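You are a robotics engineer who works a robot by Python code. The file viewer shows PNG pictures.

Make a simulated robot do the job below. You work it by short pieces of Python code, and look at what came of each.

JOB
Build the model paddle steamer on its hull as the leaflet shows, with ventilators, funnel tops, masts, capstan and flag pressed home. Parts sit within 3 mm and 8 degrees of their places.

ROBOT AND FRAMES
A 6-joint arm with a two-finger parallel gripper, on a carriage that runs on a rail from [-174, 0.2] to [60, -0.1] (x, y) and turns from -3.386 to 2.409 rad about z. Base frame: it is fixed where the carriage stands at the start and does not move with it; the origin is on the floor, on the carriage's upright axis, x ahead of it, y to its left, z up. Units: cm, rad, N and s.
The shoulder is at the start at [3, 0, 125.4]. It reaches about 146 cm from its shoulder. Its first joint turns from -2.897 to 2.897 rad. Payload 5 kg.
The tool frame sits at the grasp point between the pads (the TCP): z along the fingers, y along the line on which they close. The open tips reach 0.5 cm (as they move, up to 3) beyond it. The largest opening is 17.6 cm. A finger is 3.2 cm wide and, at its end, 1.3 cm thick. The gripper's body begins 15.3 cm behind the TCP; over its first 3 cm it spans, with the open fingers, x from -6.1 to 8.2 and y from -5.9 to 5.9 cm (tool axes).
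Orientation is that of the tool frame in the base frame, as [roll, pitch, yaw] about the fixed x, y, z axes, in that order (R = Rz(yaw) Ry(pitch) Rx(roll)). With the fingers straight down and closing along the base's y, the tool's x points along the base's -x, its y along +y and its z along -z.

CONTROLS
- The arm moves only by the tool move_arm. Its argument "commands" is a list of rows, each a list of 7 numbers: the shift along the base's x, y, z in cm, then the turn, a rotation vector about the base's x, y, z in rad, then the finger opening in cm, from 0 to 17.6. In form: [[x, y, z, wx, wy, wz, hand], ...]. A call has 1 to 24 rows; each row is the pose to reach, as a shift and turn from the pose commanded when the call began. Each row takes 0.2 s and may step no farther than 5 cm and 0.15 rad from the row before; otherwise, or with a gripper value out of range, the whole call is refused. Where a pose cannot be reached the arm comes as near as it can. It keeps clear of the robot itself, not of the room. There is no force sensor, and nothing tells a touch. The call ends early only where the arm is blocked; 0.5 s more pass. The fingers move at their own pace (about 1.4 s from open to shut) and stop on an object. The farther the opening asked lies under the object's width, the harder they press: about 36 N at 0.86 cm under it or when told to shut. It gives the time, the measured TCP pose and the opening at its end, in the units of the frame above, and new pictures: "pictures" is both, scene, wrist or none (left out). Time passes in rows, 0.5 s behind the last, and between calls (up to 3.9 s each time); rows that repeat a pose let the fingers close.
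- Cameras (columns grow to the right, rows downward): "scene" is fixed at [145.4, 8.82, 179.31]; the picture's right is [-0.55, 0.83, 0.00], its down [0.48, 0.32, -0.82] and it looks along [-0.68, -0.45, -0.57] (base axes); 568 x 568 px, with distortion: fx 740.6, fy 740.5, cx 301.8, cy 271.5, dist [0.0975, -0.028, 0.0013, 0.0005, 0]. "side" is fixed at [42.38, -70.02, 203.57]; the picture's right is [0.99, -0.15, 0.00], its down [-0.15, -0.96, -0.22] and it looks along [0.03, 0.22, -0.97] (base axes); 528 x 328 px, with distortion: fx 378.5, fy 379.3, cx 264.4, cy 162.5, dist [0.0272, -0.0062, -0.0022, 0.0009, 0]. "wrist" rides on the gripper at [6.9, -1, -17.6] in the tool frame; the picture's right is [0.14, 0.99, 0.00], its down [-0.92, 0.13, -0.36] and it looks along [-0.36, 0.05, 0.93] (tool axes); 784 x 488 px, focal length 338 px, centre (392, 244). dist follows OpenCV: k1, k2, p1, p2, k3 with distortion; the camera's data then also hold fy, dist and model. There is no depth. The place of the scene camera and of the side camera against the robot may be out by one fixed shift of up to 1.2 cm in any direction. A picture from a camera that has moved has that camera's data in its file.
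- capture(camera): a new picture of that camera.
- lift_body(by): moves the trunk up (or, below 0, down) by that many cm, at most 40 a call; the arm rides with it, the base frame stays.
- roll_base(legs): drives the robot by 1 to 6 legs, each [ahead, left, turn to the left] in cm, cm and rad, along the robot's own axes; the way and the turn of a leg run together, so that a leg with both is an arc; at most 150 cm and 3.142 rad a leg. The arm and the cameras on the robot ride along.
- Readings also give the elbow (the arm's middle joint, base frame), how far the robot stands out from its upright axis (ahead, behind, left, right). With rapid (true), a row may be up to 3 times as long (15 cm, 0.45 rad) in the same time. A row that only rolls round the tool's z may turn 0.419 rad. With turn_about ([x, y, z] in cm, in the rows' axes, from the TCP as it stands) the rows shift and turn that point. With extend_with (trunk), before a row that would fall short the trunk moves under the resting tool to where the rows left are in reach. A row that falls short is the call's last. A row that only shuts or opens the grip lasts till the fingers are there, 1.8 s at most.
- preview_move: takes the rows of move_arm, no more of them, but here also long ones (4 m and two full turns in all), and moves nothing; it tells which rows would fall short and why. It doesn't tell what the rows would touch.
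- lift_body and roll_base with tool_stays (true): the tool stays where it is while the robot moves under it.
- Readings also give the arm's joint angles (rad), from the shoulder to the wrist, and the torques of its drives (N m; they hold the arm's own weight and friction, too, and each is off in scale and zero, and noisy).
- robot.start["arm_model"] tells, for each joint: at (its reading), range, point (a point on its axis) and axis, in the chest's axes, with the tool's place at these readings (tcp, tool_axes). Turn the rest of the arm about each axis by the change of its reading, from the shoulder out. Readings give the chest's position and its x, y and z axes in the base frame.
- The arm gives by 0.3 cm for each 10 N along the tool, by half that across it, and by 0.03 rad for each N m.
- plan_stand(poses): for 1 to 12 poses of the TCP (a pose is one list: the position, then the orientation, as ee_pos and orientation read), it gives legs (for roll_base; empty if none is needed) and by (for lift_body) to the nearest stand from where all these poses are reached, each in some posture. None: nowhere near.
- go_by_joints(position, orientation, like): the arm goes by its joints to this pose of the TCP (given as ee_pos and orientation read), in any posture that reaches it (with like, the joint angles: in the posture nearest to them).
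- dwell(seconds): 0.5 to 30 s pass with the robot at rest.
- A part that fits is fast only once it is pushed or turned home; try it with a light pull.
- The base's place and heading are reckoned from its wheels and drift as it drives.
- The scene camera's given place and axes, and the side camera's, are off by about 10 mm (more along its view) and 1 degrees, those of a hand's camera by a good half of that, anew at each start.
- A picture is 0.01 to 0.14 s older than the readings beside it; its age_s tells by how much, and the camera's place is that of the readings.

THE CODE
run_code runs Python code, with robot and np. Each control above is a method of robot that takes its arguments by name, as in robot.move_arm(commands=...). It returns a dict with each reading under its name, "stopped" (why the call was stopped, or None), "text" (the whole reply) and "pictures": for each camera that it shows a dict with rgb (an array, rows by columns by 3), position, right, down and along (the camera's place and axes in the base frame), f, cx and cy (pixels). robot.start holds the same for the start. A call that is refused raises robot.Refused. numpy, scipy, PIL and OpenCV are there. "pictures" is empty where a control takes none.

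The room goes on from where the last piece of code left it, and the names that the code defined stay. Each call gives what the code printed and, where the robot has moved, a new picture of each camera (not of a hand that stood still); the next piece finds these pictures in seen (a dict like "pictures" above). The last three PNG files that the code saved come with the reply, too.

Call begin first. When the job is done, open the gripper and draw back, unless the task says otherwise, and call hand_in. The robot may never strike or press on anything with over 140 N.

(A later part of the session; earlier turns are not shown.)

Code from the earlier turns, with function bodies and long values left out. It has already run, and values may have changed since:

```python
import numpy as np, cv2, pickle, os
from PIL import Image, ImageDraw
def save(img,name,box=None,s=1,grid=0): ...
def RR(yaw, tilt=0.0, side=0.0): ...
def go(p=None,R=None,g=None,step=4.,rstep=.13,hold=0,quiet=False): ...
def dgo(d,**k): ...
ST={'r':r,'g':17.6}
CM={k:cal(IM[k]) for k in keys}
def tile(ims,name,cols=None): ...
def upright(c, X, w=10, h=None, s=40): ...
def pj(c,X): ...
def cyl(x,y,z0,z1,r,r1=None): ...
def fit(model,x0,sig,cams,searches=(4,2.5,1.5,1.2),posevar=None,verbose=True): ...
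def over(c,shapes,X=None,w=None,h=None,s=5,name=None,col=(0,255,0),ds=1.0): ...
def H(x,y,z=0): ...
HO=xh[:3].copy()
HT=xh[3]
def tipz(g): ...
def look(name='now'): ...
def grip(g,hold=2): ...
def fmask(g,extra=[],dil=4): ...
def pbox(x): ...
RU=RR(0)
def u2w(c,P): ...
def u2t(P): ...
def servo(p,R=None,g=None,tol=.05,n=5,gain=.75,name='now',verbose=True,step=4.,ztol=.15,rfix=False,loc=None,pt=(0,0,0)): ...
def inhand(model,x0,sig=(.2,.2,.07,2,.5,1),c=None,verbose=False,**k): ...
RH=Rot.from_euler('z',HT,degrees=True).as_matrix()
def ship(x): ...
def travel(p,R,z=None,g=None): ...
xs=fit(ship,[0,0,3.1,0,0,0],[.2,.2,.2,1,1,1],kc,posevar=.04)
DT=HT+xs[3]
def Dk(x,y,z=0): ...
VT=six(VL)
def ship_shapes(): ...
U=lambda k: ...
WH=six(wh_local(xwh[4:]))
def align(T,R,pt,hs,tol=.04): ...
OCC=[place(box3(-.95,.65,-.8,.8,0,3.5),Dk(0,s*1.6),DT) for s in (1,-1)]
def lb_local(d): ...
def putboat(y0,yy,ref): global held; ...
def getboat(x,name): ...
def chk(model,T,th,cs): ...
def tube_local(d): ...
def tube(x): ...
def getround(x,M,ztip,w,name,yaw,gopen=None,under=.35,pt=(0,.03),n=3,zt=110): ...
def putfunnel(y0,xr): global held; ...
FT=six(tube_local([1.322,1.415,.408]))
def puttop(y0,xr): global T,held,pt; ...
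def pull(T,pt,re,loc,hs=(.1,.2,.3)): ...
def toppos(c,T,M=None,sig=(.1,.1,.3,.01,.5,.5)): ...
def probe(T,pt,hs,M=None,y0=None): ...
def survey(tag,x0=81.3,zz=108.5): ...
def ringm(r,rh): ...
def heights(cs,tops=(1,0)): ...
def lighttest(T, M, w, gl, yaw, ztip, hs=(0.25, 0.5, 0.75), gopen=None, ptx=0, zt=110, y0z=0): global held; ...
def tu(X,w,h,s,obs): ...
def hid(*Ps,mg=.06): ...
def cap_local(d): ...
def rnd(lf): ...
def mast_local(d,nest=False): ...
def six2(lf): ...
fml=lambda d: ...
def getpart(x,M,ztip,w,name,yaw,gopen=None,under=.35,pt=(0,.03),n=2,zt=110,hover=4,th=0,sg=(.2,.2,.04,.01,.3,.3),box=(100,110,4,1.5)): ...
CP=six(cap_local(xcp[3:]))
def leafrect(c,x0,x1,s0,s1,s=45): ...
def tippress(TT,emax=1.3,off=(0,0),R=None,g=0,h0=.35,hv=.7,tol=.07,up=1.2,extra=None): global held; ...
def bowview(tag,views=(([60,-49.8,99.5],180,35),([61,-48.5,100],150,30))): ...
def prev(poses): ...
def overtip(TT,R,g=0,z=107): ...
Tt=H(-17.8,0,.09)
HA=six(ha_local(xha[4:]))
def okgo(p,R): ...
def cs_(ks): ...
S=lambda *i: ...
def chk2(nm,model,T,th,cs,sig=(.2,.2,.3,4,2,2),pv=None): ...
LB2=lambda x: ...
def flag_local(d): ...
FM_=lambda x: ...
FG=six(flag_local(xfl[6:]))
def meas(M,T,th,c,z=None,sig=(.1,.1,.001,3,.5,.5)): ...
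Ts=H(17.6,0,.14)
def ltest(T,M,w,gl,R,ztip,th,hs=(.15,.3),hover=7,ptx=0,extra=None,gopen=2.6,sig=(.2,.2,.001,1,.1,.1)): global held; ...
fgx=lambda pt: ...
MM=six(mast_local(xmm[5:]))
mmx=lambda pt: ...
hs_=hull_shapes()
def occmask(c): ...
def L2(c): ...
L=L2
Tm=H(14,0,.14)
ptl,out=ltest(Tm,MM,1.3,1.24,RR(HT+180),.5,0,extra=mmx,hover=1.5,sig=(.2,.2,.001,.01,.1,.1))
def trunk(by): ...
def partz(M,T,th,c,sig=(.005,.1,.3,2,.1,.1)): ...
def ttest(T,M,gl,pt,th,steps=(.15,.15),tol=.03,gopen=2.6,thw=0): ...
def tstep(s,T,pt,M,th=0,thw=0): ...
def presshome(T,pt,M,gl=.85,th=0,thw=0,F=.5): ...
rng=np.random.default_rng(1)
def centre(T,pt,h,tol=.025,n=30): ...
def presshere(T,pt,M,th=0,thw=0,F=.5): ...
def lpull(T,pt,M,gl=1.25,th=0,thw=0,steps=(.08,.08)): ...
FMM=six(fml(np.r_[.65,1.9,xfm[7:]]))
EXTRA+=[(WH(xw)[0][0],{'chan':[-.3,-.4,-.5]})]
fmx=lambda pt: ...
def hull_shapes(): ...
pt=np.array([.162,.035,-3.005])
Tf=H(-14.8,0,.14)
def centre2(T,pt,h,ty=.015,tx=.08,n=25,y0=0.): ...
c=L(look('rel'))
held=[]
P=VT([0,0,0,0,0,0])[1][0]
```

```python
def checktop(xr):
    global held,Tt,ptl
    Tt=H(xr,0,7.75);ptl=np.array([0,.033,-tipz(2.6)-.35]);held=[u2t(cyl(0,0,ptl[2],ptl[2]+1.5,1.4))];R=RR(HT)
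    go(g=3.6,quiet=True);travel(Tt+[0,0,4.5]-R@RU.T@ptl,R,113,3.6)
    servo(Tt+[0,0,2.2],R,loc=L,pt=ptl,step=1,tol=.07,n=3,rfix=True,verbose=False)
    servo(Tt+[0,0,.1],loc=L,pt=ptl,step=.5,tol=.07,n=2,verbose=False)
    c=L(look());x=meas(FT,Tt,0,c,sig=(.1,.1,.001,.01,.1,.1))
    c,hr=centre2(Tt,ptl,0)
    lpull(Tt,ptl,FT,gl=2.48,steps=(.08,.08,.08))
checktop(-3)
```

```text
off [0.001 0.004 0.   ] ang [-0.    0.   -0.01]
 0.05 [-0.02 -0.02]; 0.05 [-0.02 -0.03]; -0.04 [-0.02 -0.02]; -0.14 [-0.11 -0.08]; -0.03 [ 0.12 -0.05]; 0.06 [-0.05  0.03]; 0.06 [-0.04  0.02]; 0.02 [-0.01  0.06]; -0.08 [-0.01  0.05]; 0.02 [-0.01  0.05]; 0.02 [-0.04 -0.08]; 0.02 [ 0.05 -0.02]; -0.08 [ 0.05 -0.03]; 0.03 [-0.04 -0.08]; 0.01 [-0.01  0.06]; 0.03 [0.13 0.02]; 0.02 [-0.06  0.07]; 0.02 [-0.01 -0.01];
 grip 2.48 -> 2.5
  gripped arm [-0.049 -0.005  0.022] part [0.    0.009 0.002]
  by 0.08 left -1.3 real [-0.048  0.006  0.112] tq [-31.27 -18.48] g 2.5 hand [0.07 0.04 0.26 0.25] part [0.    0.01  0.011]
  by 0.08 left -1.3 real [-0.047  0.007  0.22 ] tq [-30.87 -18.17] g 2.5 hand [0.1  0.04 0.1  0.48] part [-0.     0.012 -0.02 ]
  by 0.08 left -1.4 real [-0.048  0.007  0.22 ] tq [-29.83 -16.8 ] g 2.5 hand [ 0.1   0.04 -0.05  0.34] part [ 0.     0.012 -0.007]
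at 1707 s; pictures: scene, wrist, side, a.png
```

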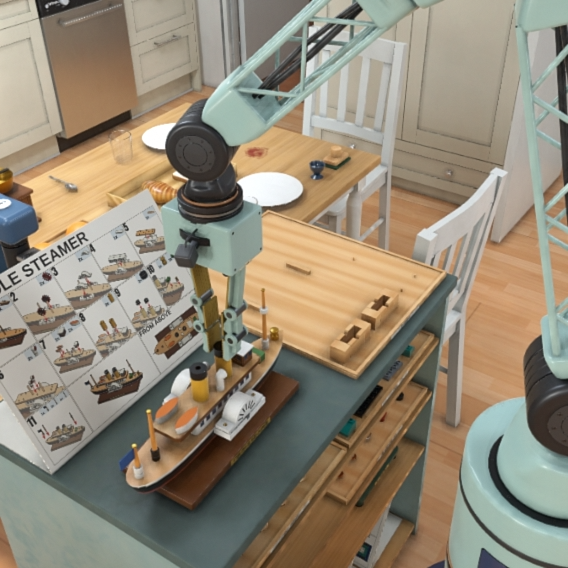

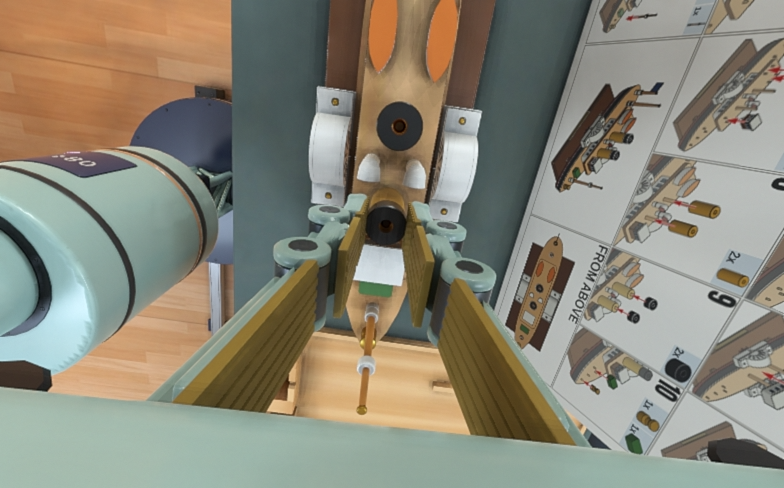

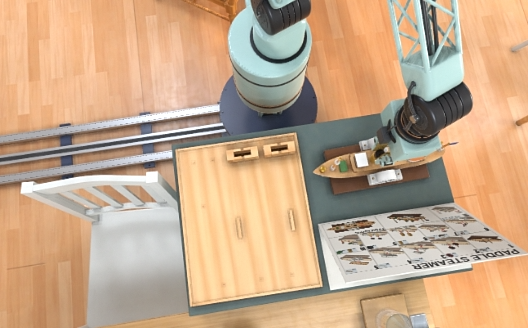

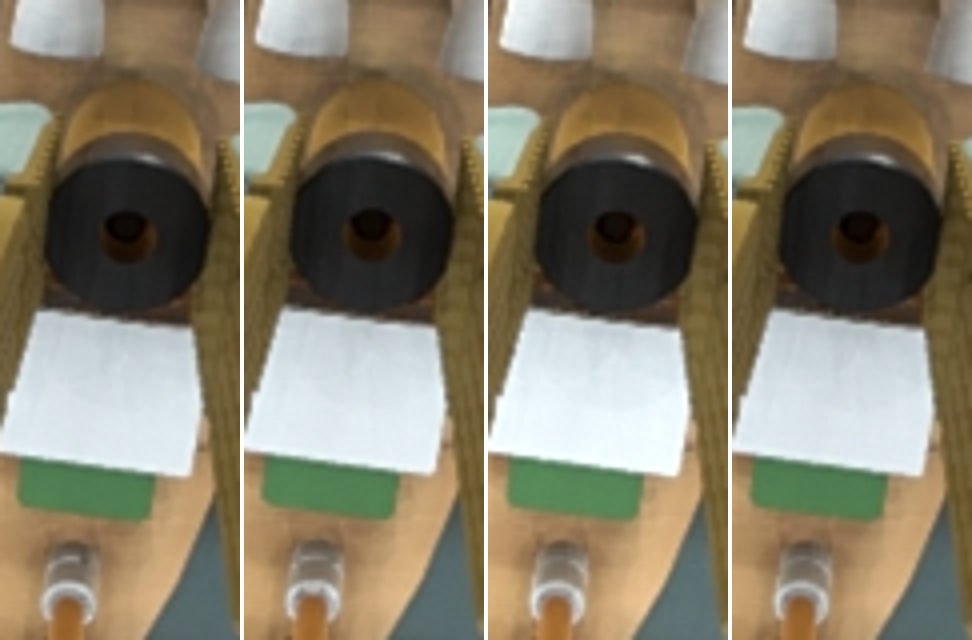

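```python
grip(3.0);tstep(-.3,Tt,ptl,FT)
lpull(Tt,ptl,FT,gl=2.42,steps=(.1,.1))
```

```text
grip 3.0 -> 2.99
  by -0.30 left -1.1 real [-0.051  0.014 -0.018] tq [-30.93 -17.42] g 2.99 hand [ 0.05  0.03  0.   -0.17] part [-0.     0.016  0.011]
 grip 2.42 -> 2.53
  gripped arm [-0.05   0.013 -0.018] part [-0.     0.015 -0.005]
  by 0.10 left -1.2 real [-0.051  0.012  0.004] tq [-32.2  -19.09] g 2.53 hand [ 0.05  0.04 -0.23  0.06] part [-0.     0.021  0.   ]
  by 0.10 left -1.3 real [-0.048  0.012  0.135] tq [-31.4  -19.73] g 2.53 hand [ 0.08  0.04 -0.08  0.23] part [0.    0.018 0.01 ]
at 1713 s; pictures: scene, wrist, side, a.png
```

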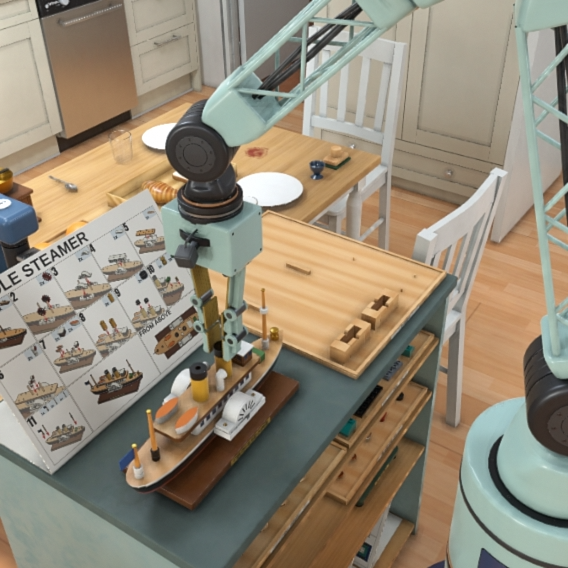

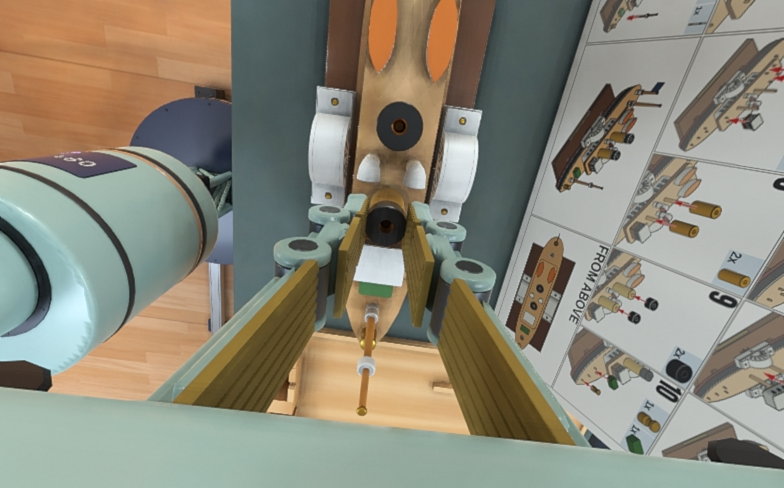

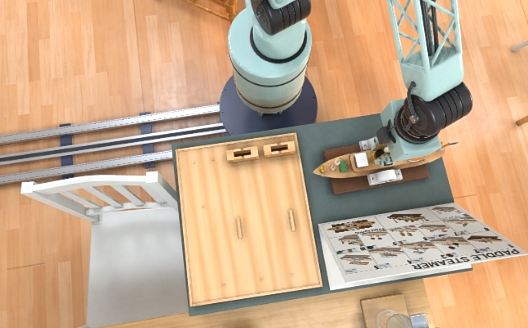

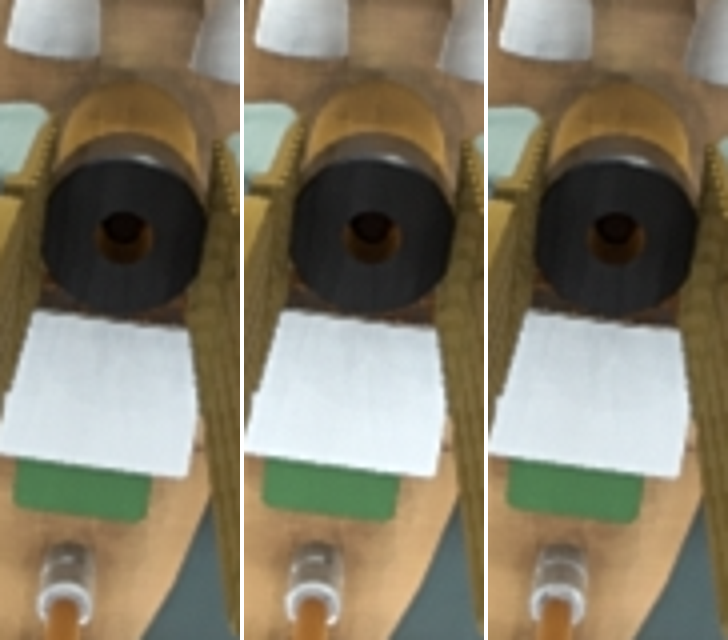

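```python
grip(3.6);c=L(look());x=meas(FT,Tt,0,c,sig=(.1,.1,.001,.01,.1,.1))
dgo([0,0,3],step=.6,quiet=True)
def checktop(xr,zt):
    global held,Tt,ptl
    Tt=H(xr,0,7.75);ptl=np.array([0,.033,-tipz(2.6)-.35]);held=[u2t(cyl(0,0,ptl[2],ptl[2]+1.5,1.4))];R=RR(HT)
    go(g=3.6,quiet=True);travel(Tt+[0,0,4.5]-R@RU.T@ptl,R,zt,3.6)
    servo(Tt+[0,0,2.2],R,loc=L,pt=ptl,step=1,tol=.07,n=3,rfix=True,verbose=False)
    servo(Tt+[0,0,.1],loc=L,pt=ptl,step=.5,tol=.07,n=2,verbose=False)
    c=L(look());x=meas(FT,Tt,0,c,sig=(.1,.1,.001,.01,.1,.1))
    c,hr=centre2(Tt,ptl,0)
    lpull(Tt,ptl,FT,gl=2.43,steps=(.1,.1))
checktop(3,110)
```

```text
grip 3.6 -> 3.61
  off [-0.001  0.007  0.   ] ang [-0.  0. -0.]
  off [-0.006  0.01   0.   ] ang [-0.   -0.   -0.01]
 0.11 [-0.   -0.09]; 0.13 [0.02 0.06]; 0.03 [-0.06  0.  ];
 grip 2.43 -> 2.52
  gripped arm [-0.058  0.014  0.034] part [0.001 0.012 0.001]
  by 0.10 left -1.4 real [-0.059  0.011  0.05 ] tq [-33.91 -20.98] g 2.52 hand [ 0.07  0.03 -0.15 -0.1 ] part [0.    0.01  0.021]
  by 0.10 left -1.5 real [-0.057  0.017  0.158] tq [-35.46 -20.66] g 2.52 hand [0.1  0.03 0.03 0.39] part [0.    0.014 0.017]
at 1726 s; pictures: scene, wrist, side, a.png
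```

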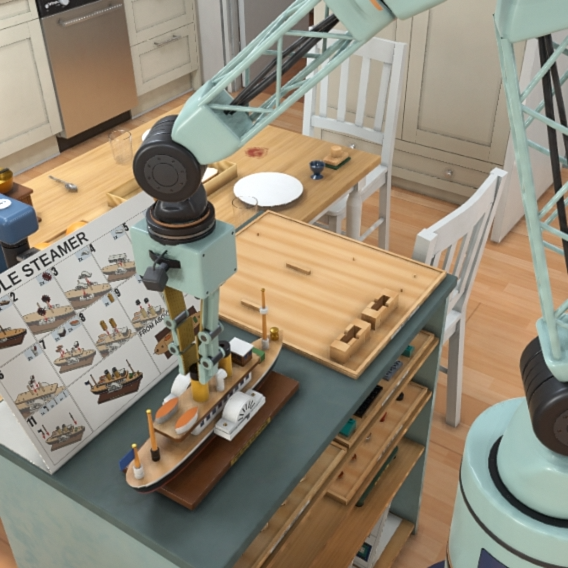

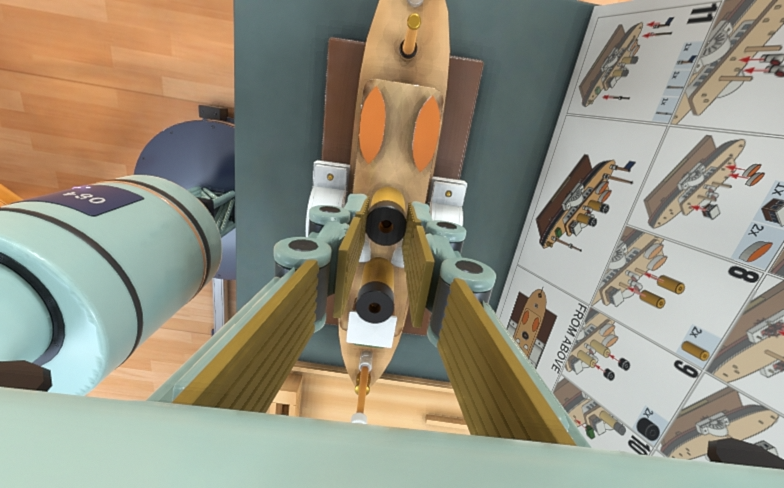

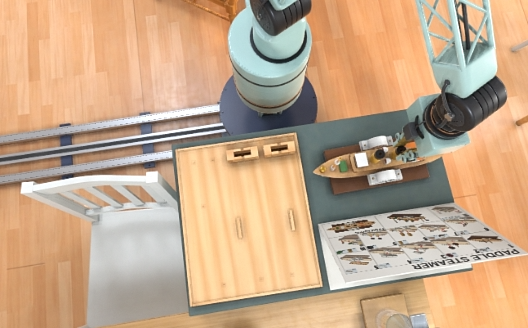

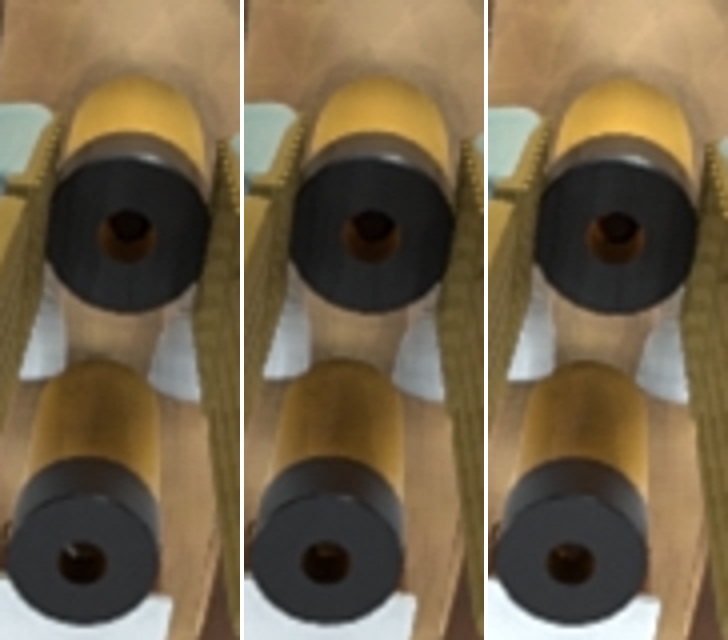

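```python
grip(3.6);c=L(look());x=meas(FT,Tt,0,c,sig=(.1,.1,.001,.01,.1,.1))
dgo([0,0,3],step=.6,quiet=True)
MAST=[cyl(*Tf[:2],Tf[2],Tf[2]+2,.7),cyl(*Tf[:2],Tf[2],Tf[2]+12.5,.4,.28),cyl(*Tf[:2],Tf[2]+8,Tf[2]+8.85,.74),cyl(*Tf[:2],Tf[2]+12.3,Tf[2]+12.8,.38)]
def mastmask(c):
    m=fmask(c['gap'],[],1);o=np.zeros_like(m)
    for P in MAST: cv2.fillConvexPoly(o,cv2.convexHull(np.round(pj(c,P)).astype(np.int32)),255)
    m[cv2.dilate(o,np.ones((3,3),np.uint8))>0]=0;return m
def partz(M,T,th,c,sig=(.005,.1,.3,2,.1,.1)):
    cm=dict(c);cm['mask']=mastmask(c);return fit(M,[*T,th,0,0],sig,[cm],verbose=False,searches=(3,2,1.5,1.2))
Tc=H(-17.8,0,.1);ptc=np.array([.6,.033,-tipz(1.6)-.45]);held=[];R=RR(HT)
go(g=2.7,quiet=True);travel(Tc+[0,0,14.5]-R@RU.T@ptc,R,113,2.7)
servo(Tc+[0,0,14],R,loc=L,pt=ptc,step=1,tol=.08,n=4,rfix=True)
servo(Tc+[0,0,8],loc=L,pt=ptc,step=1,tol=.08,n=3)
c=servo(Tc+[0,0,2.5],loc=L,pt=ptc,step=1,tol=.08,n=3)
x=partz(CP,Tc,0,c);print(x[:3]-Tc)
over(c,CP(x)+MAST+EXTRA,Tc+[2,0,1],200,260,4,'a.png')
```

```text
grip 3.6 -> 3.58
  off [-0.001  0.013  0.   ] ang [ 0.  0. -0.]
 servo 1 z 108.65 e [-0.03 -0.01 -0.1 ] er [ 4.6  2.8 -2.8] off [0.15 0.09 0.22] gap 2.68
 servo 0 z 102.65 e [-0.02 -0.01 -0.03] er [ 5.   3.1 -2.9] off [0.15 0.09 0.22] gap 2.68
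 servo 1 z 97.15 e [-0.04 -0.02  0.06] er [ 3.5  1.9 -4.1] off [ 0.15 -0.01  0.22] gap 2.68
[-0.     0.011  0.046]
at 1737 s; pictures: scene, wrist, side, a.png
```

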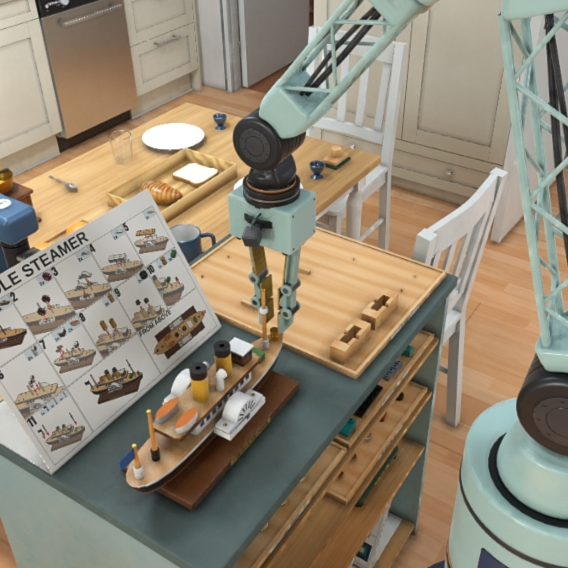

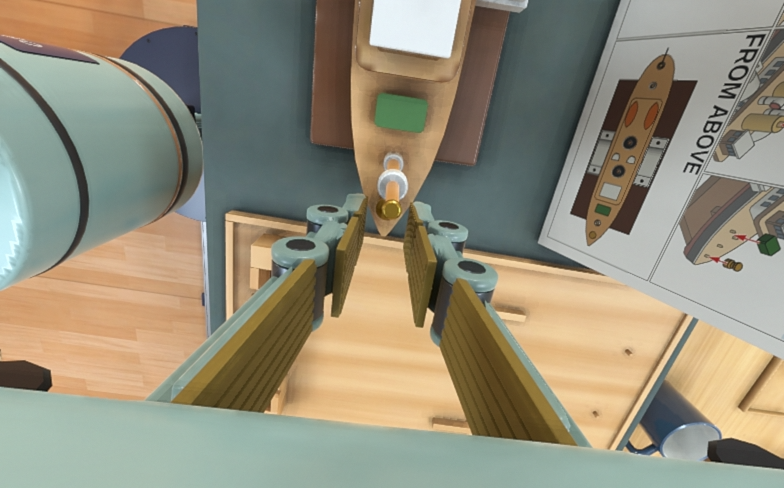

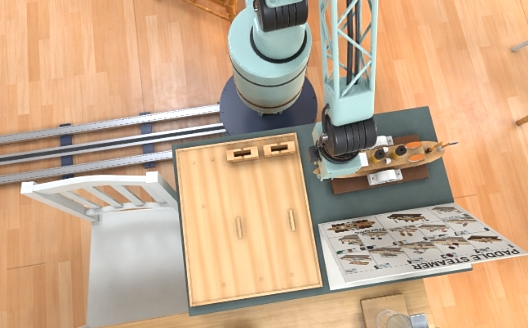

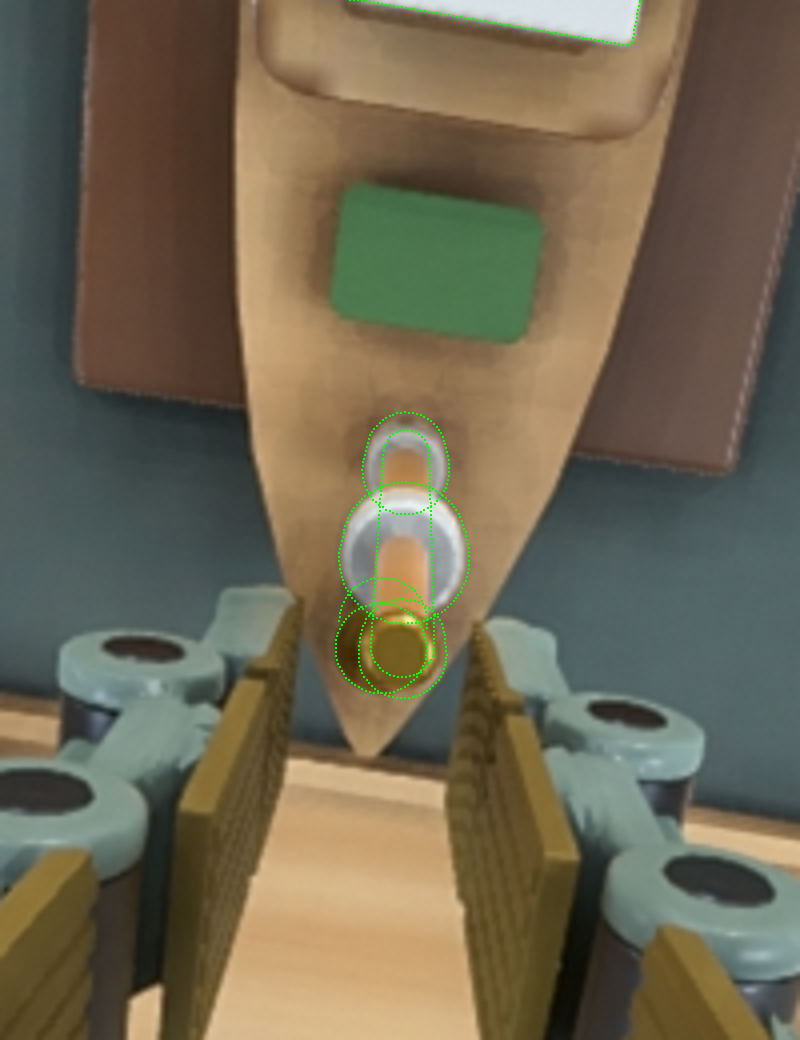

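```python
dgo([0,0,3],step=1,quiet=True)
R=RR(HT+180);ptc=np.array([-.6,.033,-tipz(1.6)-.45])
travel(Tc+[0,0,15]-R@RU.T@ptc,R,113,2.7)
servo(Tc+[0,0,14],R,loc=L,pt=ptc,step=1,tol=.08,n=4,rfix=True)
servo(Tc+[0,0,8],loc=L,pt=ptc,step=1,tol=.08,n=3)
c=servo(Tc+[0,0,2.5],loc=L,pt=ptc,step=1,tol=.08,n=3)
def partz(M,T,th,c,sig=(.005,.1,.3,2,.1,.1)):
    cm=dict(c);cm['mask']=fmask(c['gap'],[],1);return fit(M,[*T,th,0,0],sig,[cm],verbose=False,searches=(3,2,1.5,1.2))
x=partz(CP,Tc,0,c);print(x[:3]-Tc,c['dloc'])
over(c,CP(x)+MAST+EXTRA+ship_shapes(),Tc+[3,0,1],260,260,4,'a.png')
```

```text
servo 3 z 108.65 e [0.03 0.1  0.01] er [ 3.9 -1.2  2.4] off [ 0.21 -0.05  0.3 ] gap 2.68
 servo 1 z 102.65 e [-0.02  0.04 -0.13] er [ 4.1 -0.7  2.6] off [ 0.06 -0.05  0.3 ] gap 2.68
 servo 1 z 97.15 e [-0.04 -0.02  0.09] er [ 4.3 -1.   2.6] off [ 0.13 -0.09  0.3 ] gap 2.68
[ 0.     0.002 -0.047] [-0.008  0.007 -0.043]
at 1753 s; pictures: scene, wrist, side, a.png
```

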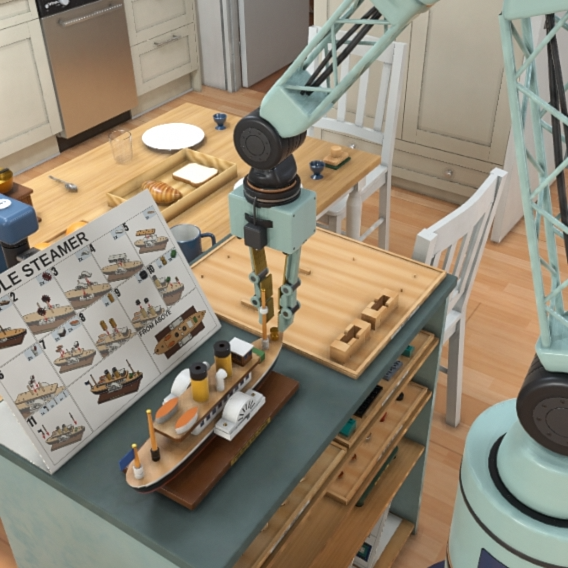

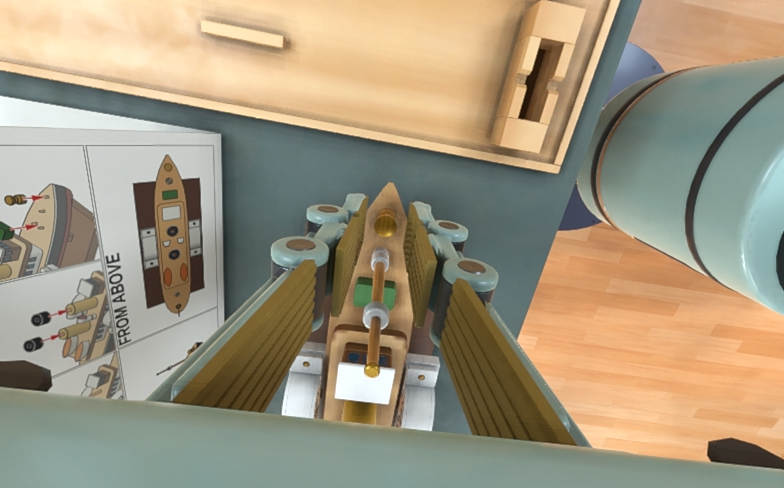

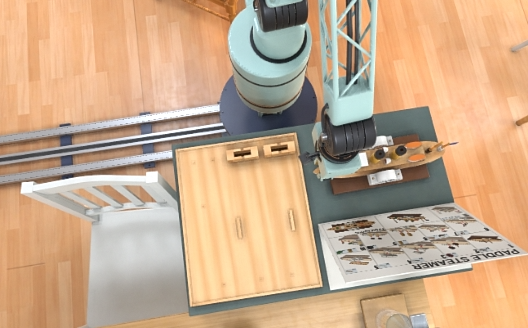

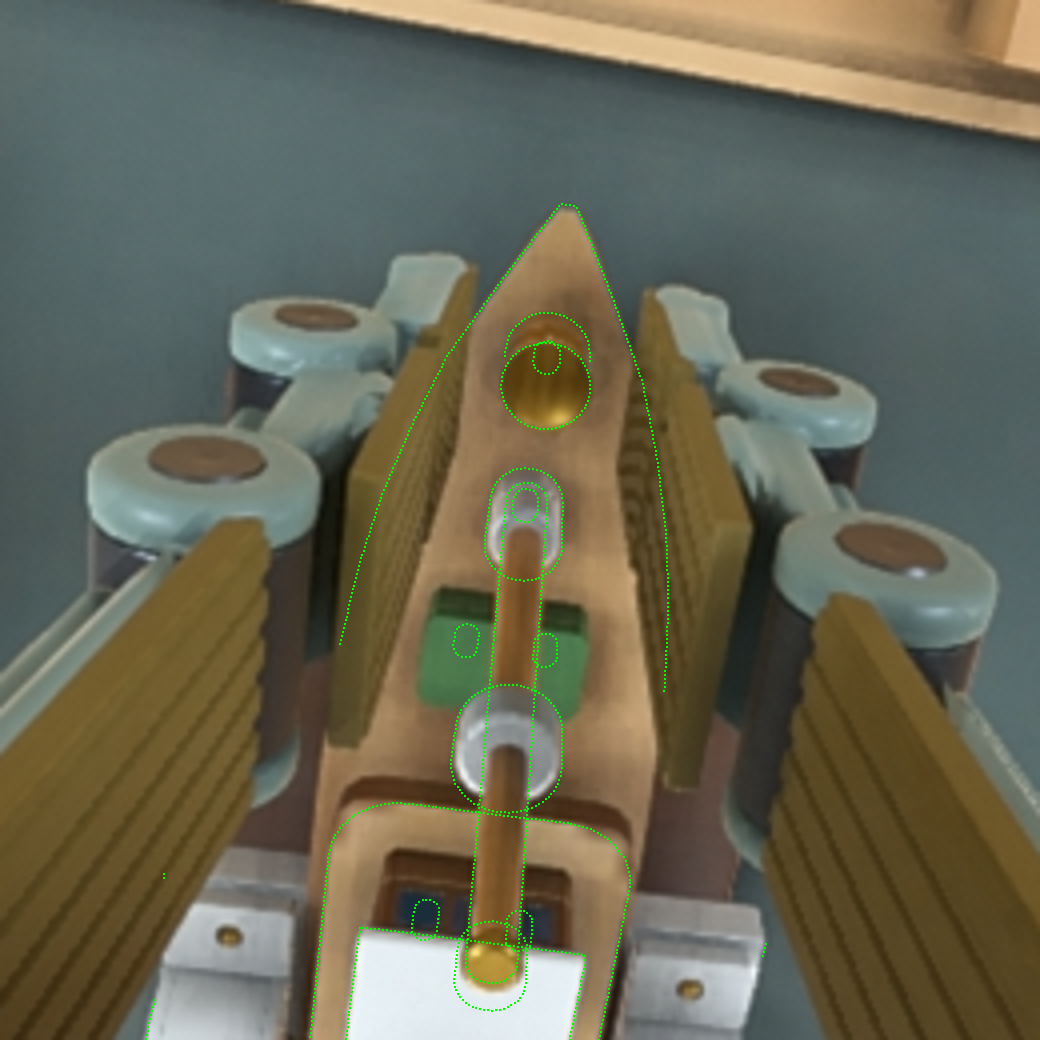

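```python
servo(Tc+[0,0,.1],loc=L,pt=ptc,step=.5,tol=.07,n=2,verbose=False)
c,hr=centre2(Tc,ptc,0);print(inhand(CP,[*ptc,0,0,0],sig=(.2,.2,.001,.01,.1,.1),c=c))
lpull(Tc,ptc,CP,gl=1.53,steps=(.1,.1))
tile([over(CM['now'],CP([*Tc,0,0,0]),Tc+[0,0,1],80,120,6)],'b.png')
```

```text
0.03 [-0.05  0.02]; 0.04 [-0.05  0.02]; 0.03 [ 0.01 -0.06]; 0.14 [-0.05  0.03]; 0.02 [-0.03  0.02]; 0.03 [0.04 0.08]; 0.13 [-0.08 -0.  ];
  inhand [-0.606  0.027 -3.142 -0.     0.003 -0.004] gap 2.68
[-0.606  0.027 -3.142 -0.     0.003 -0.004]
 grip 1.53 -> 1.62
  gripped arm [-0.055  0.007  0.11 ] part [ 0.     0.008 -0.048]
  by 0.10 left -1.6 real [-0.064  0.005  0.151] tq [-32.41 -16.51] g 1.62 hand [-0.58  0.03 -0.22 -0.62] part [-0.     0.004 -0.064]
  by 0.10 left -1.7 real [-0.062  0.005  0.157] tq [-33.45 -16.33] g 1.62 hand [-0.58  0.03 -0.25 -0.6 ] part [-0.     0.007 -0.058]
at 1763 s; pictures: scene, wrist, side, a.png, b.png
```

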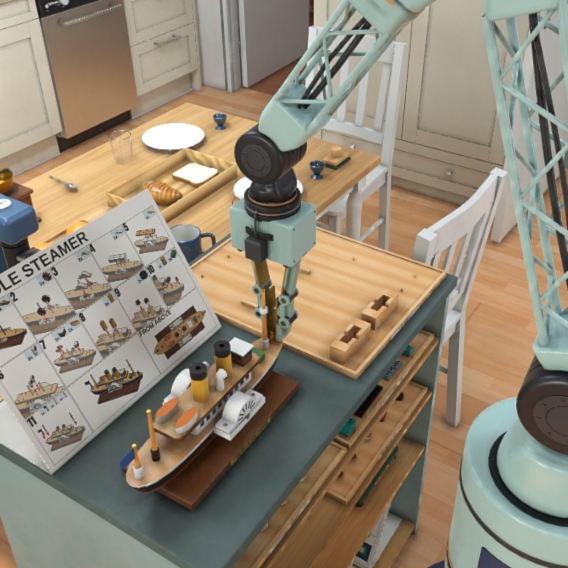

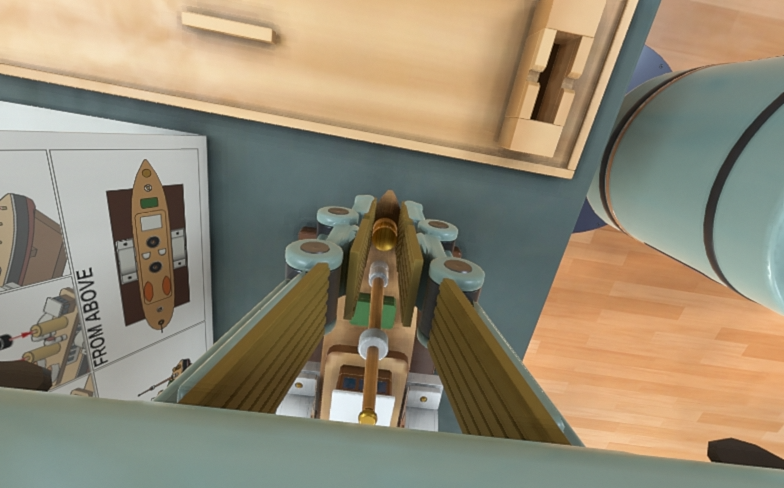

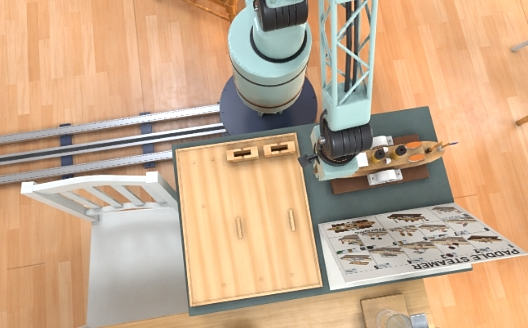

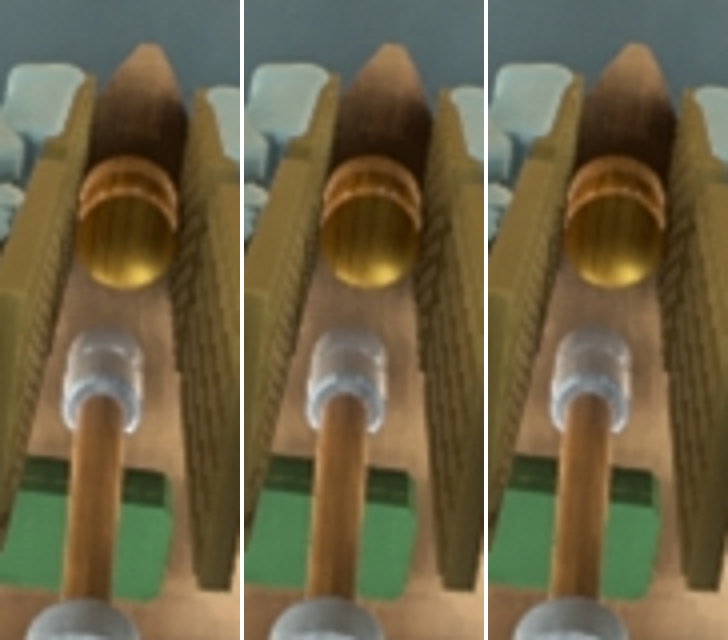

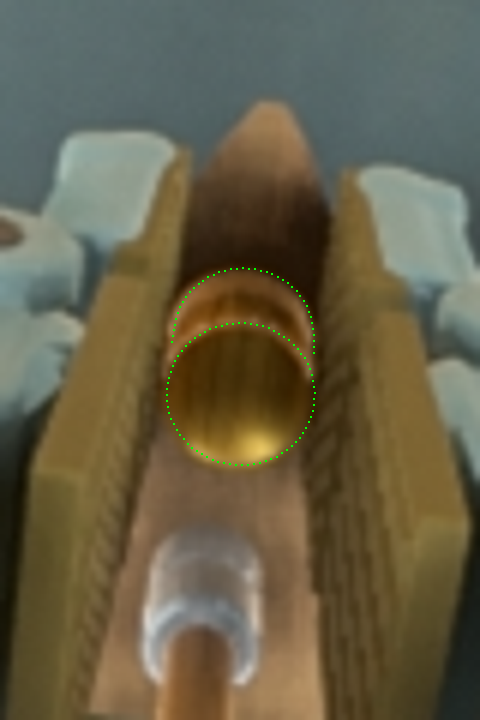

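```python
grip(2.7);c=L(look());x=partz(CP,Tc,0,c);print('arm',np.round(u2w(c,ptc)-Tc,3),'part',np.round(x[:3]-Tc,3),ST['r']['joint torques'])
x=meas(CP,Tc-[0,0,.05],0,c,sig=(.1,.1,.001,.01,.1,.1))
```

```text
grip 2.7 -> 2.7
arm [-0.08  -0.     0.275] part [-0.001  0.007 -0.074] [2.17, -31.03, -2.03, -16.18, 0.16, 0.16, -0.85]
  off [-0.01   0.006  0.   ] ang [0.   0.   0.02]
at 1764 s; pictures: scene, wrist, side
```

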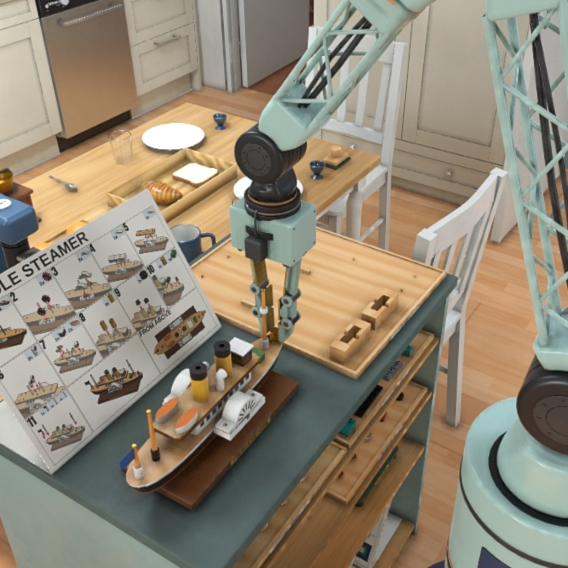

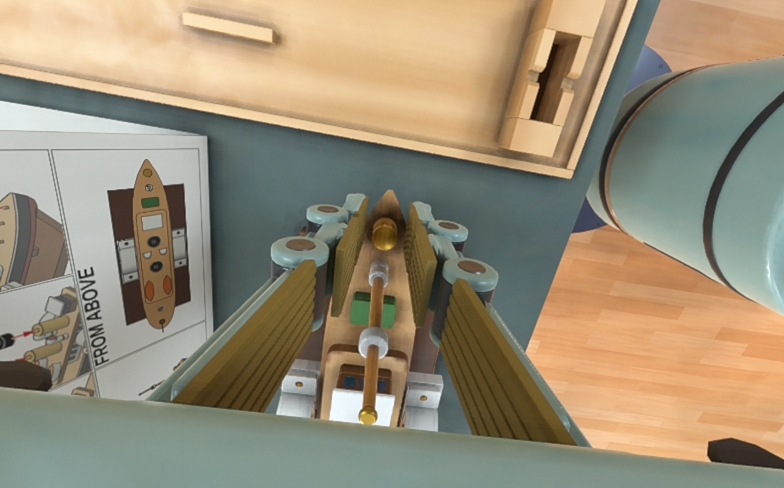

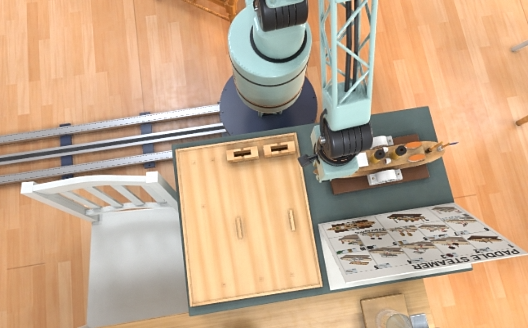

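```python
dgo([0,0,3],step=.6,quiet=True);dgo([0,0,12.5],step=1.2,hold=1,quiet=True);print(ST['p'])
go([64,-49.8,113.5],g=17.6,hold=4,quiet=True)
held=[];FV=[]
V=[([70,-49.5,111.5],180,30),([80,-49.5,111.5],225,28),([82,-48.5,111],270,30),([92,-49,111],262,28),([86,-49.3,112],180,15),([82,-50,112],90,12),([92,-50,111],90,22),([98,-49,111],45,28),([100,-49,111],0,32),([84,-49.3,112],0,15),([72,-49.3,112],20,10)]
for i,(p,y,t) in enumerate(V):
    if okgo(p,RR(y,t)):
        c=CM['fv%d'%i]=L(look('fv%d'%i));FV.append('fv%d'%i)
go([76,-50,115],RR(60),quiet=True)
print(FV,[np.round(CM[k]['dloc'],2).tolist() for k in FV])
tile([Image.fromarray(upright(CM[k],H(0,0,3),48,34,10.5)['rgb']) for k in FV],'a.png',3)
```

```text
[ 63.18  -49.777 113.874]
['fv0', 'fv1', 'fv2', 'fv3', 'fv4', 'fv5', 'fv6', 'fv7', 'fv8', 'fv9', 'fv10'] [[-0.02, -0.05, -0.1], [-0.1, -0.03, -0.06], [-0.04, -0.09, -0.03], [-0.06, -0.04, -0.04], [-0.07, 0.04, -0.1], [-0.02, 0.04, -0.03], [-0.05, 0.01, -0.1], [-0.18, -0.03, -0.14], [-0.24, 0.01, -0.17], [-0.13, 0.03, -0.11], [-0.03, 0.0, -0.06]]
at 1792 s; pictures: scene, wrist, side, a.png
```

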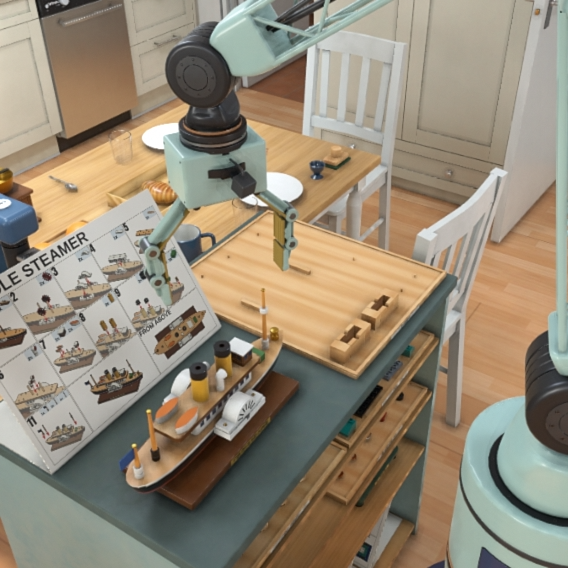

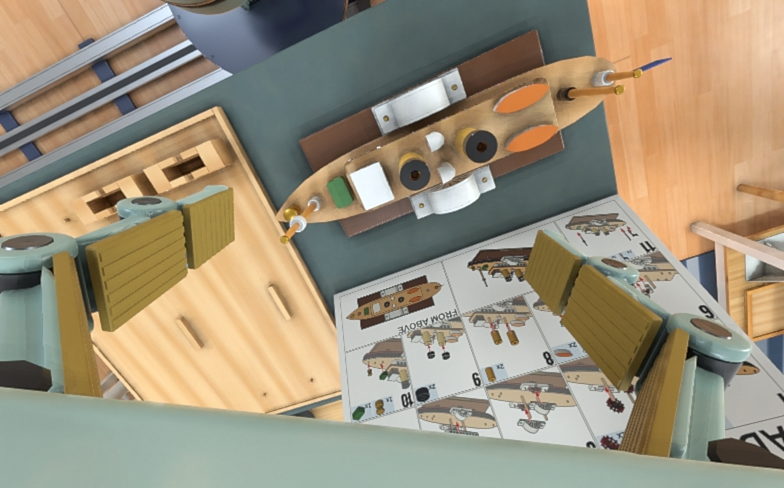

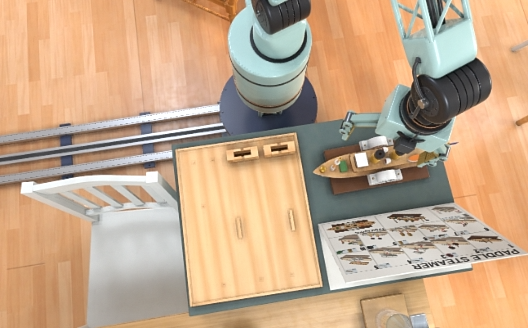

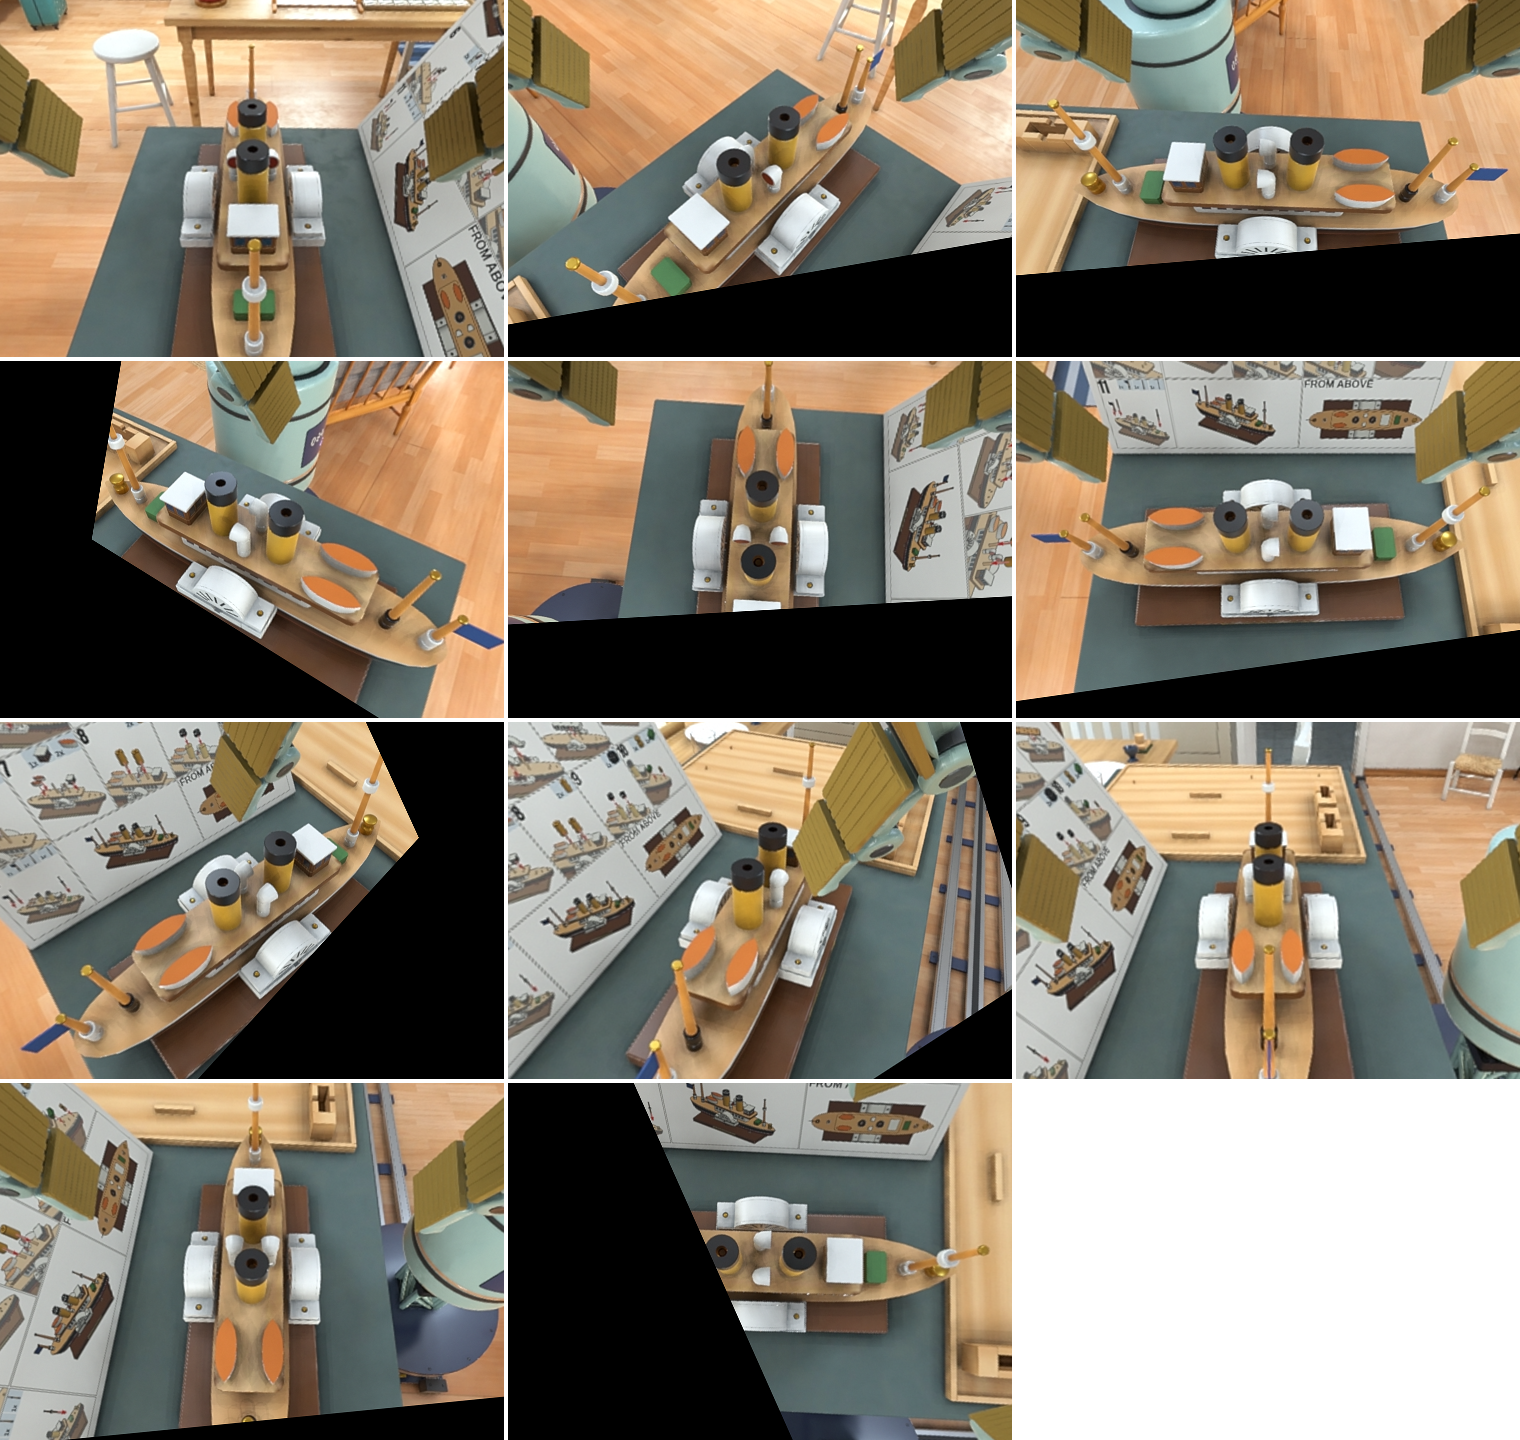

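```python
F=lambda *i:cs_(['fv%d'%j for j in i])
rs=(.2,.2,.3,.01,2,2)
chk2('flag',FG,Ts,HT,F(2,3,5,6,1));chk2('main mast',MM,Tm,0,F(1,2,3,5,6,7),rs);chk2('foremast',FMM,Tf,0,F(0,2,3,5,6,10),rs)
chk2('capstan',CP,H(-17.8,0,0),0,F(2,3,5,6),rs);chk2('hatch',HA,H(-11.7,0,0),HT,F(1,2,5,10))
chk2('wheelhouse',WH,Dk(-7.4,0),DT,F(0,1,2,3,5,10))
for xr in (-3,3): chk2('top',FT,H(xr,0,7.75),0,F(1,2,3,4,5,6,9),rs)
chk2('vent far',VT,Dk(0,-1.604),DT+180,F(1,2,3,4,5,10)+S(5,11,12));chk2('vent near',VT,Dk(0,1.604),DT+180,F(4,5,6,7,10)+S(4,5,6,11))
for yy in (-1.906,1.906):
    Tn=Dk(8.515,yy);x=fit(LB2,[*Tn,DT,0,0,1,1],[.2,.2,.3,4,4,4,.03,.05],F(2,3,4,5,6,7,9),verbose=False,searches=(3,2,1.5,1.2));print('boat',np.round((x[:3]-Tn)@RH,2),np.round([x[3]-DT,*x[4:6]],1))
x=fit(ship,xs,[.1,.1,.2,.5,1,1],F(*range(11)),posevar=.045,verbose=False);print('upper deck',np.round(x,2))
for sgn in (1,-1):
    q=[P if not isinstance(P,tuple) else P[0] for P in hs_][10 if sgn>0 else 11];o=H(0,sgn*5.13,0.65)
    x=fit(pbox,[*o,HT],[.2,.2,.4,3],F(1,2,3,4,5,6,9,10),verbose=False);print('paddle box',np.round((x[:3]-HO)@RH,2),round(x[3]-HT,2))
s0=robot.start['pictures']['scene'];s1=robot.capture(camera='scene')['pictures']['scene']
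tile([save(s0,None,s=1.3),save(s1,None,s=1.3)],'a.png')
save(s1,'b.png',(105,275,315,515),5)
tile([Image.fromarray(upright(CM[k],H(0,y,-.5),14,10,45)['rgb']) for k,y in (('sv5',5),('sv3',5),('sv11',-5),('fv1',-5))],'c.png',2)
```

```text
flag [ 0.01 -0.   -0.08] [-0.4 -0.1 -0.1] sd [0.01 0.01 0.01 0.16 0.11 0.12]
main mast [-0.01  0.01 -0.08] [-0.   0.1  0.1] sd [0.01 0.01 0.01 0.01 0.06 0.06]
foremast [-0.    0.01 -0.09] [-0. -0.  0.] sd [0.01 0.   0.01 0.01 0.03 0.05]
capstan [0.   0.02 0.04] [-0.  -0.2 -0.5] sd [0.02 0.01 0.01 0.01 0.41 0.44]
hatch [ 0.02 -0.04  0.03] [-0.4  0.4 -0.8] sd [0.01 0.01 0.02 0.4  0.96 0.79]
wheelhouse [ 0.01 -0.03 -0.  ] [-0.3  0.1 -0.2] sd [0.01 0.01 0.   0.11 0.13 0.16]
top [0.   0.01 0.01] [-0.   0.3 -0.9] sd [0.01 0.01 0.01 0.01 0.37 0.36]
top [-0.01 -0.    0.  ] [-0.  -0.7 -0. ] sd [0.01 0.01 0.01 0.01 0.39 0.36]
vent far [-0.    0.    0.09] [-0.5 -0.   0.3] sd [0.01 0.01 0.01 0.5  0.2  0.14]
vent near [-0.01 -0.01  0.07] [0.6 0.1 0.2] sd [0.01 0.01 0.01 0.52 0.2  0.16]
boat [-0.06 -0.07  0.02] [ 0.2 -2.1 -0.3]
boat [-0.03  0.02  0.02] [ 0.6  1.8 -0.2]
upper deck [ 0.04 -0.02  3.2  -0.37 -0.14 -0.07]
paddle box [0.04 5.12 0.56] -0.11
paddle box [-0.   -5.13  0.56] -0.14
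at 1792 s; pictures: a.png, b.png, c.png
```

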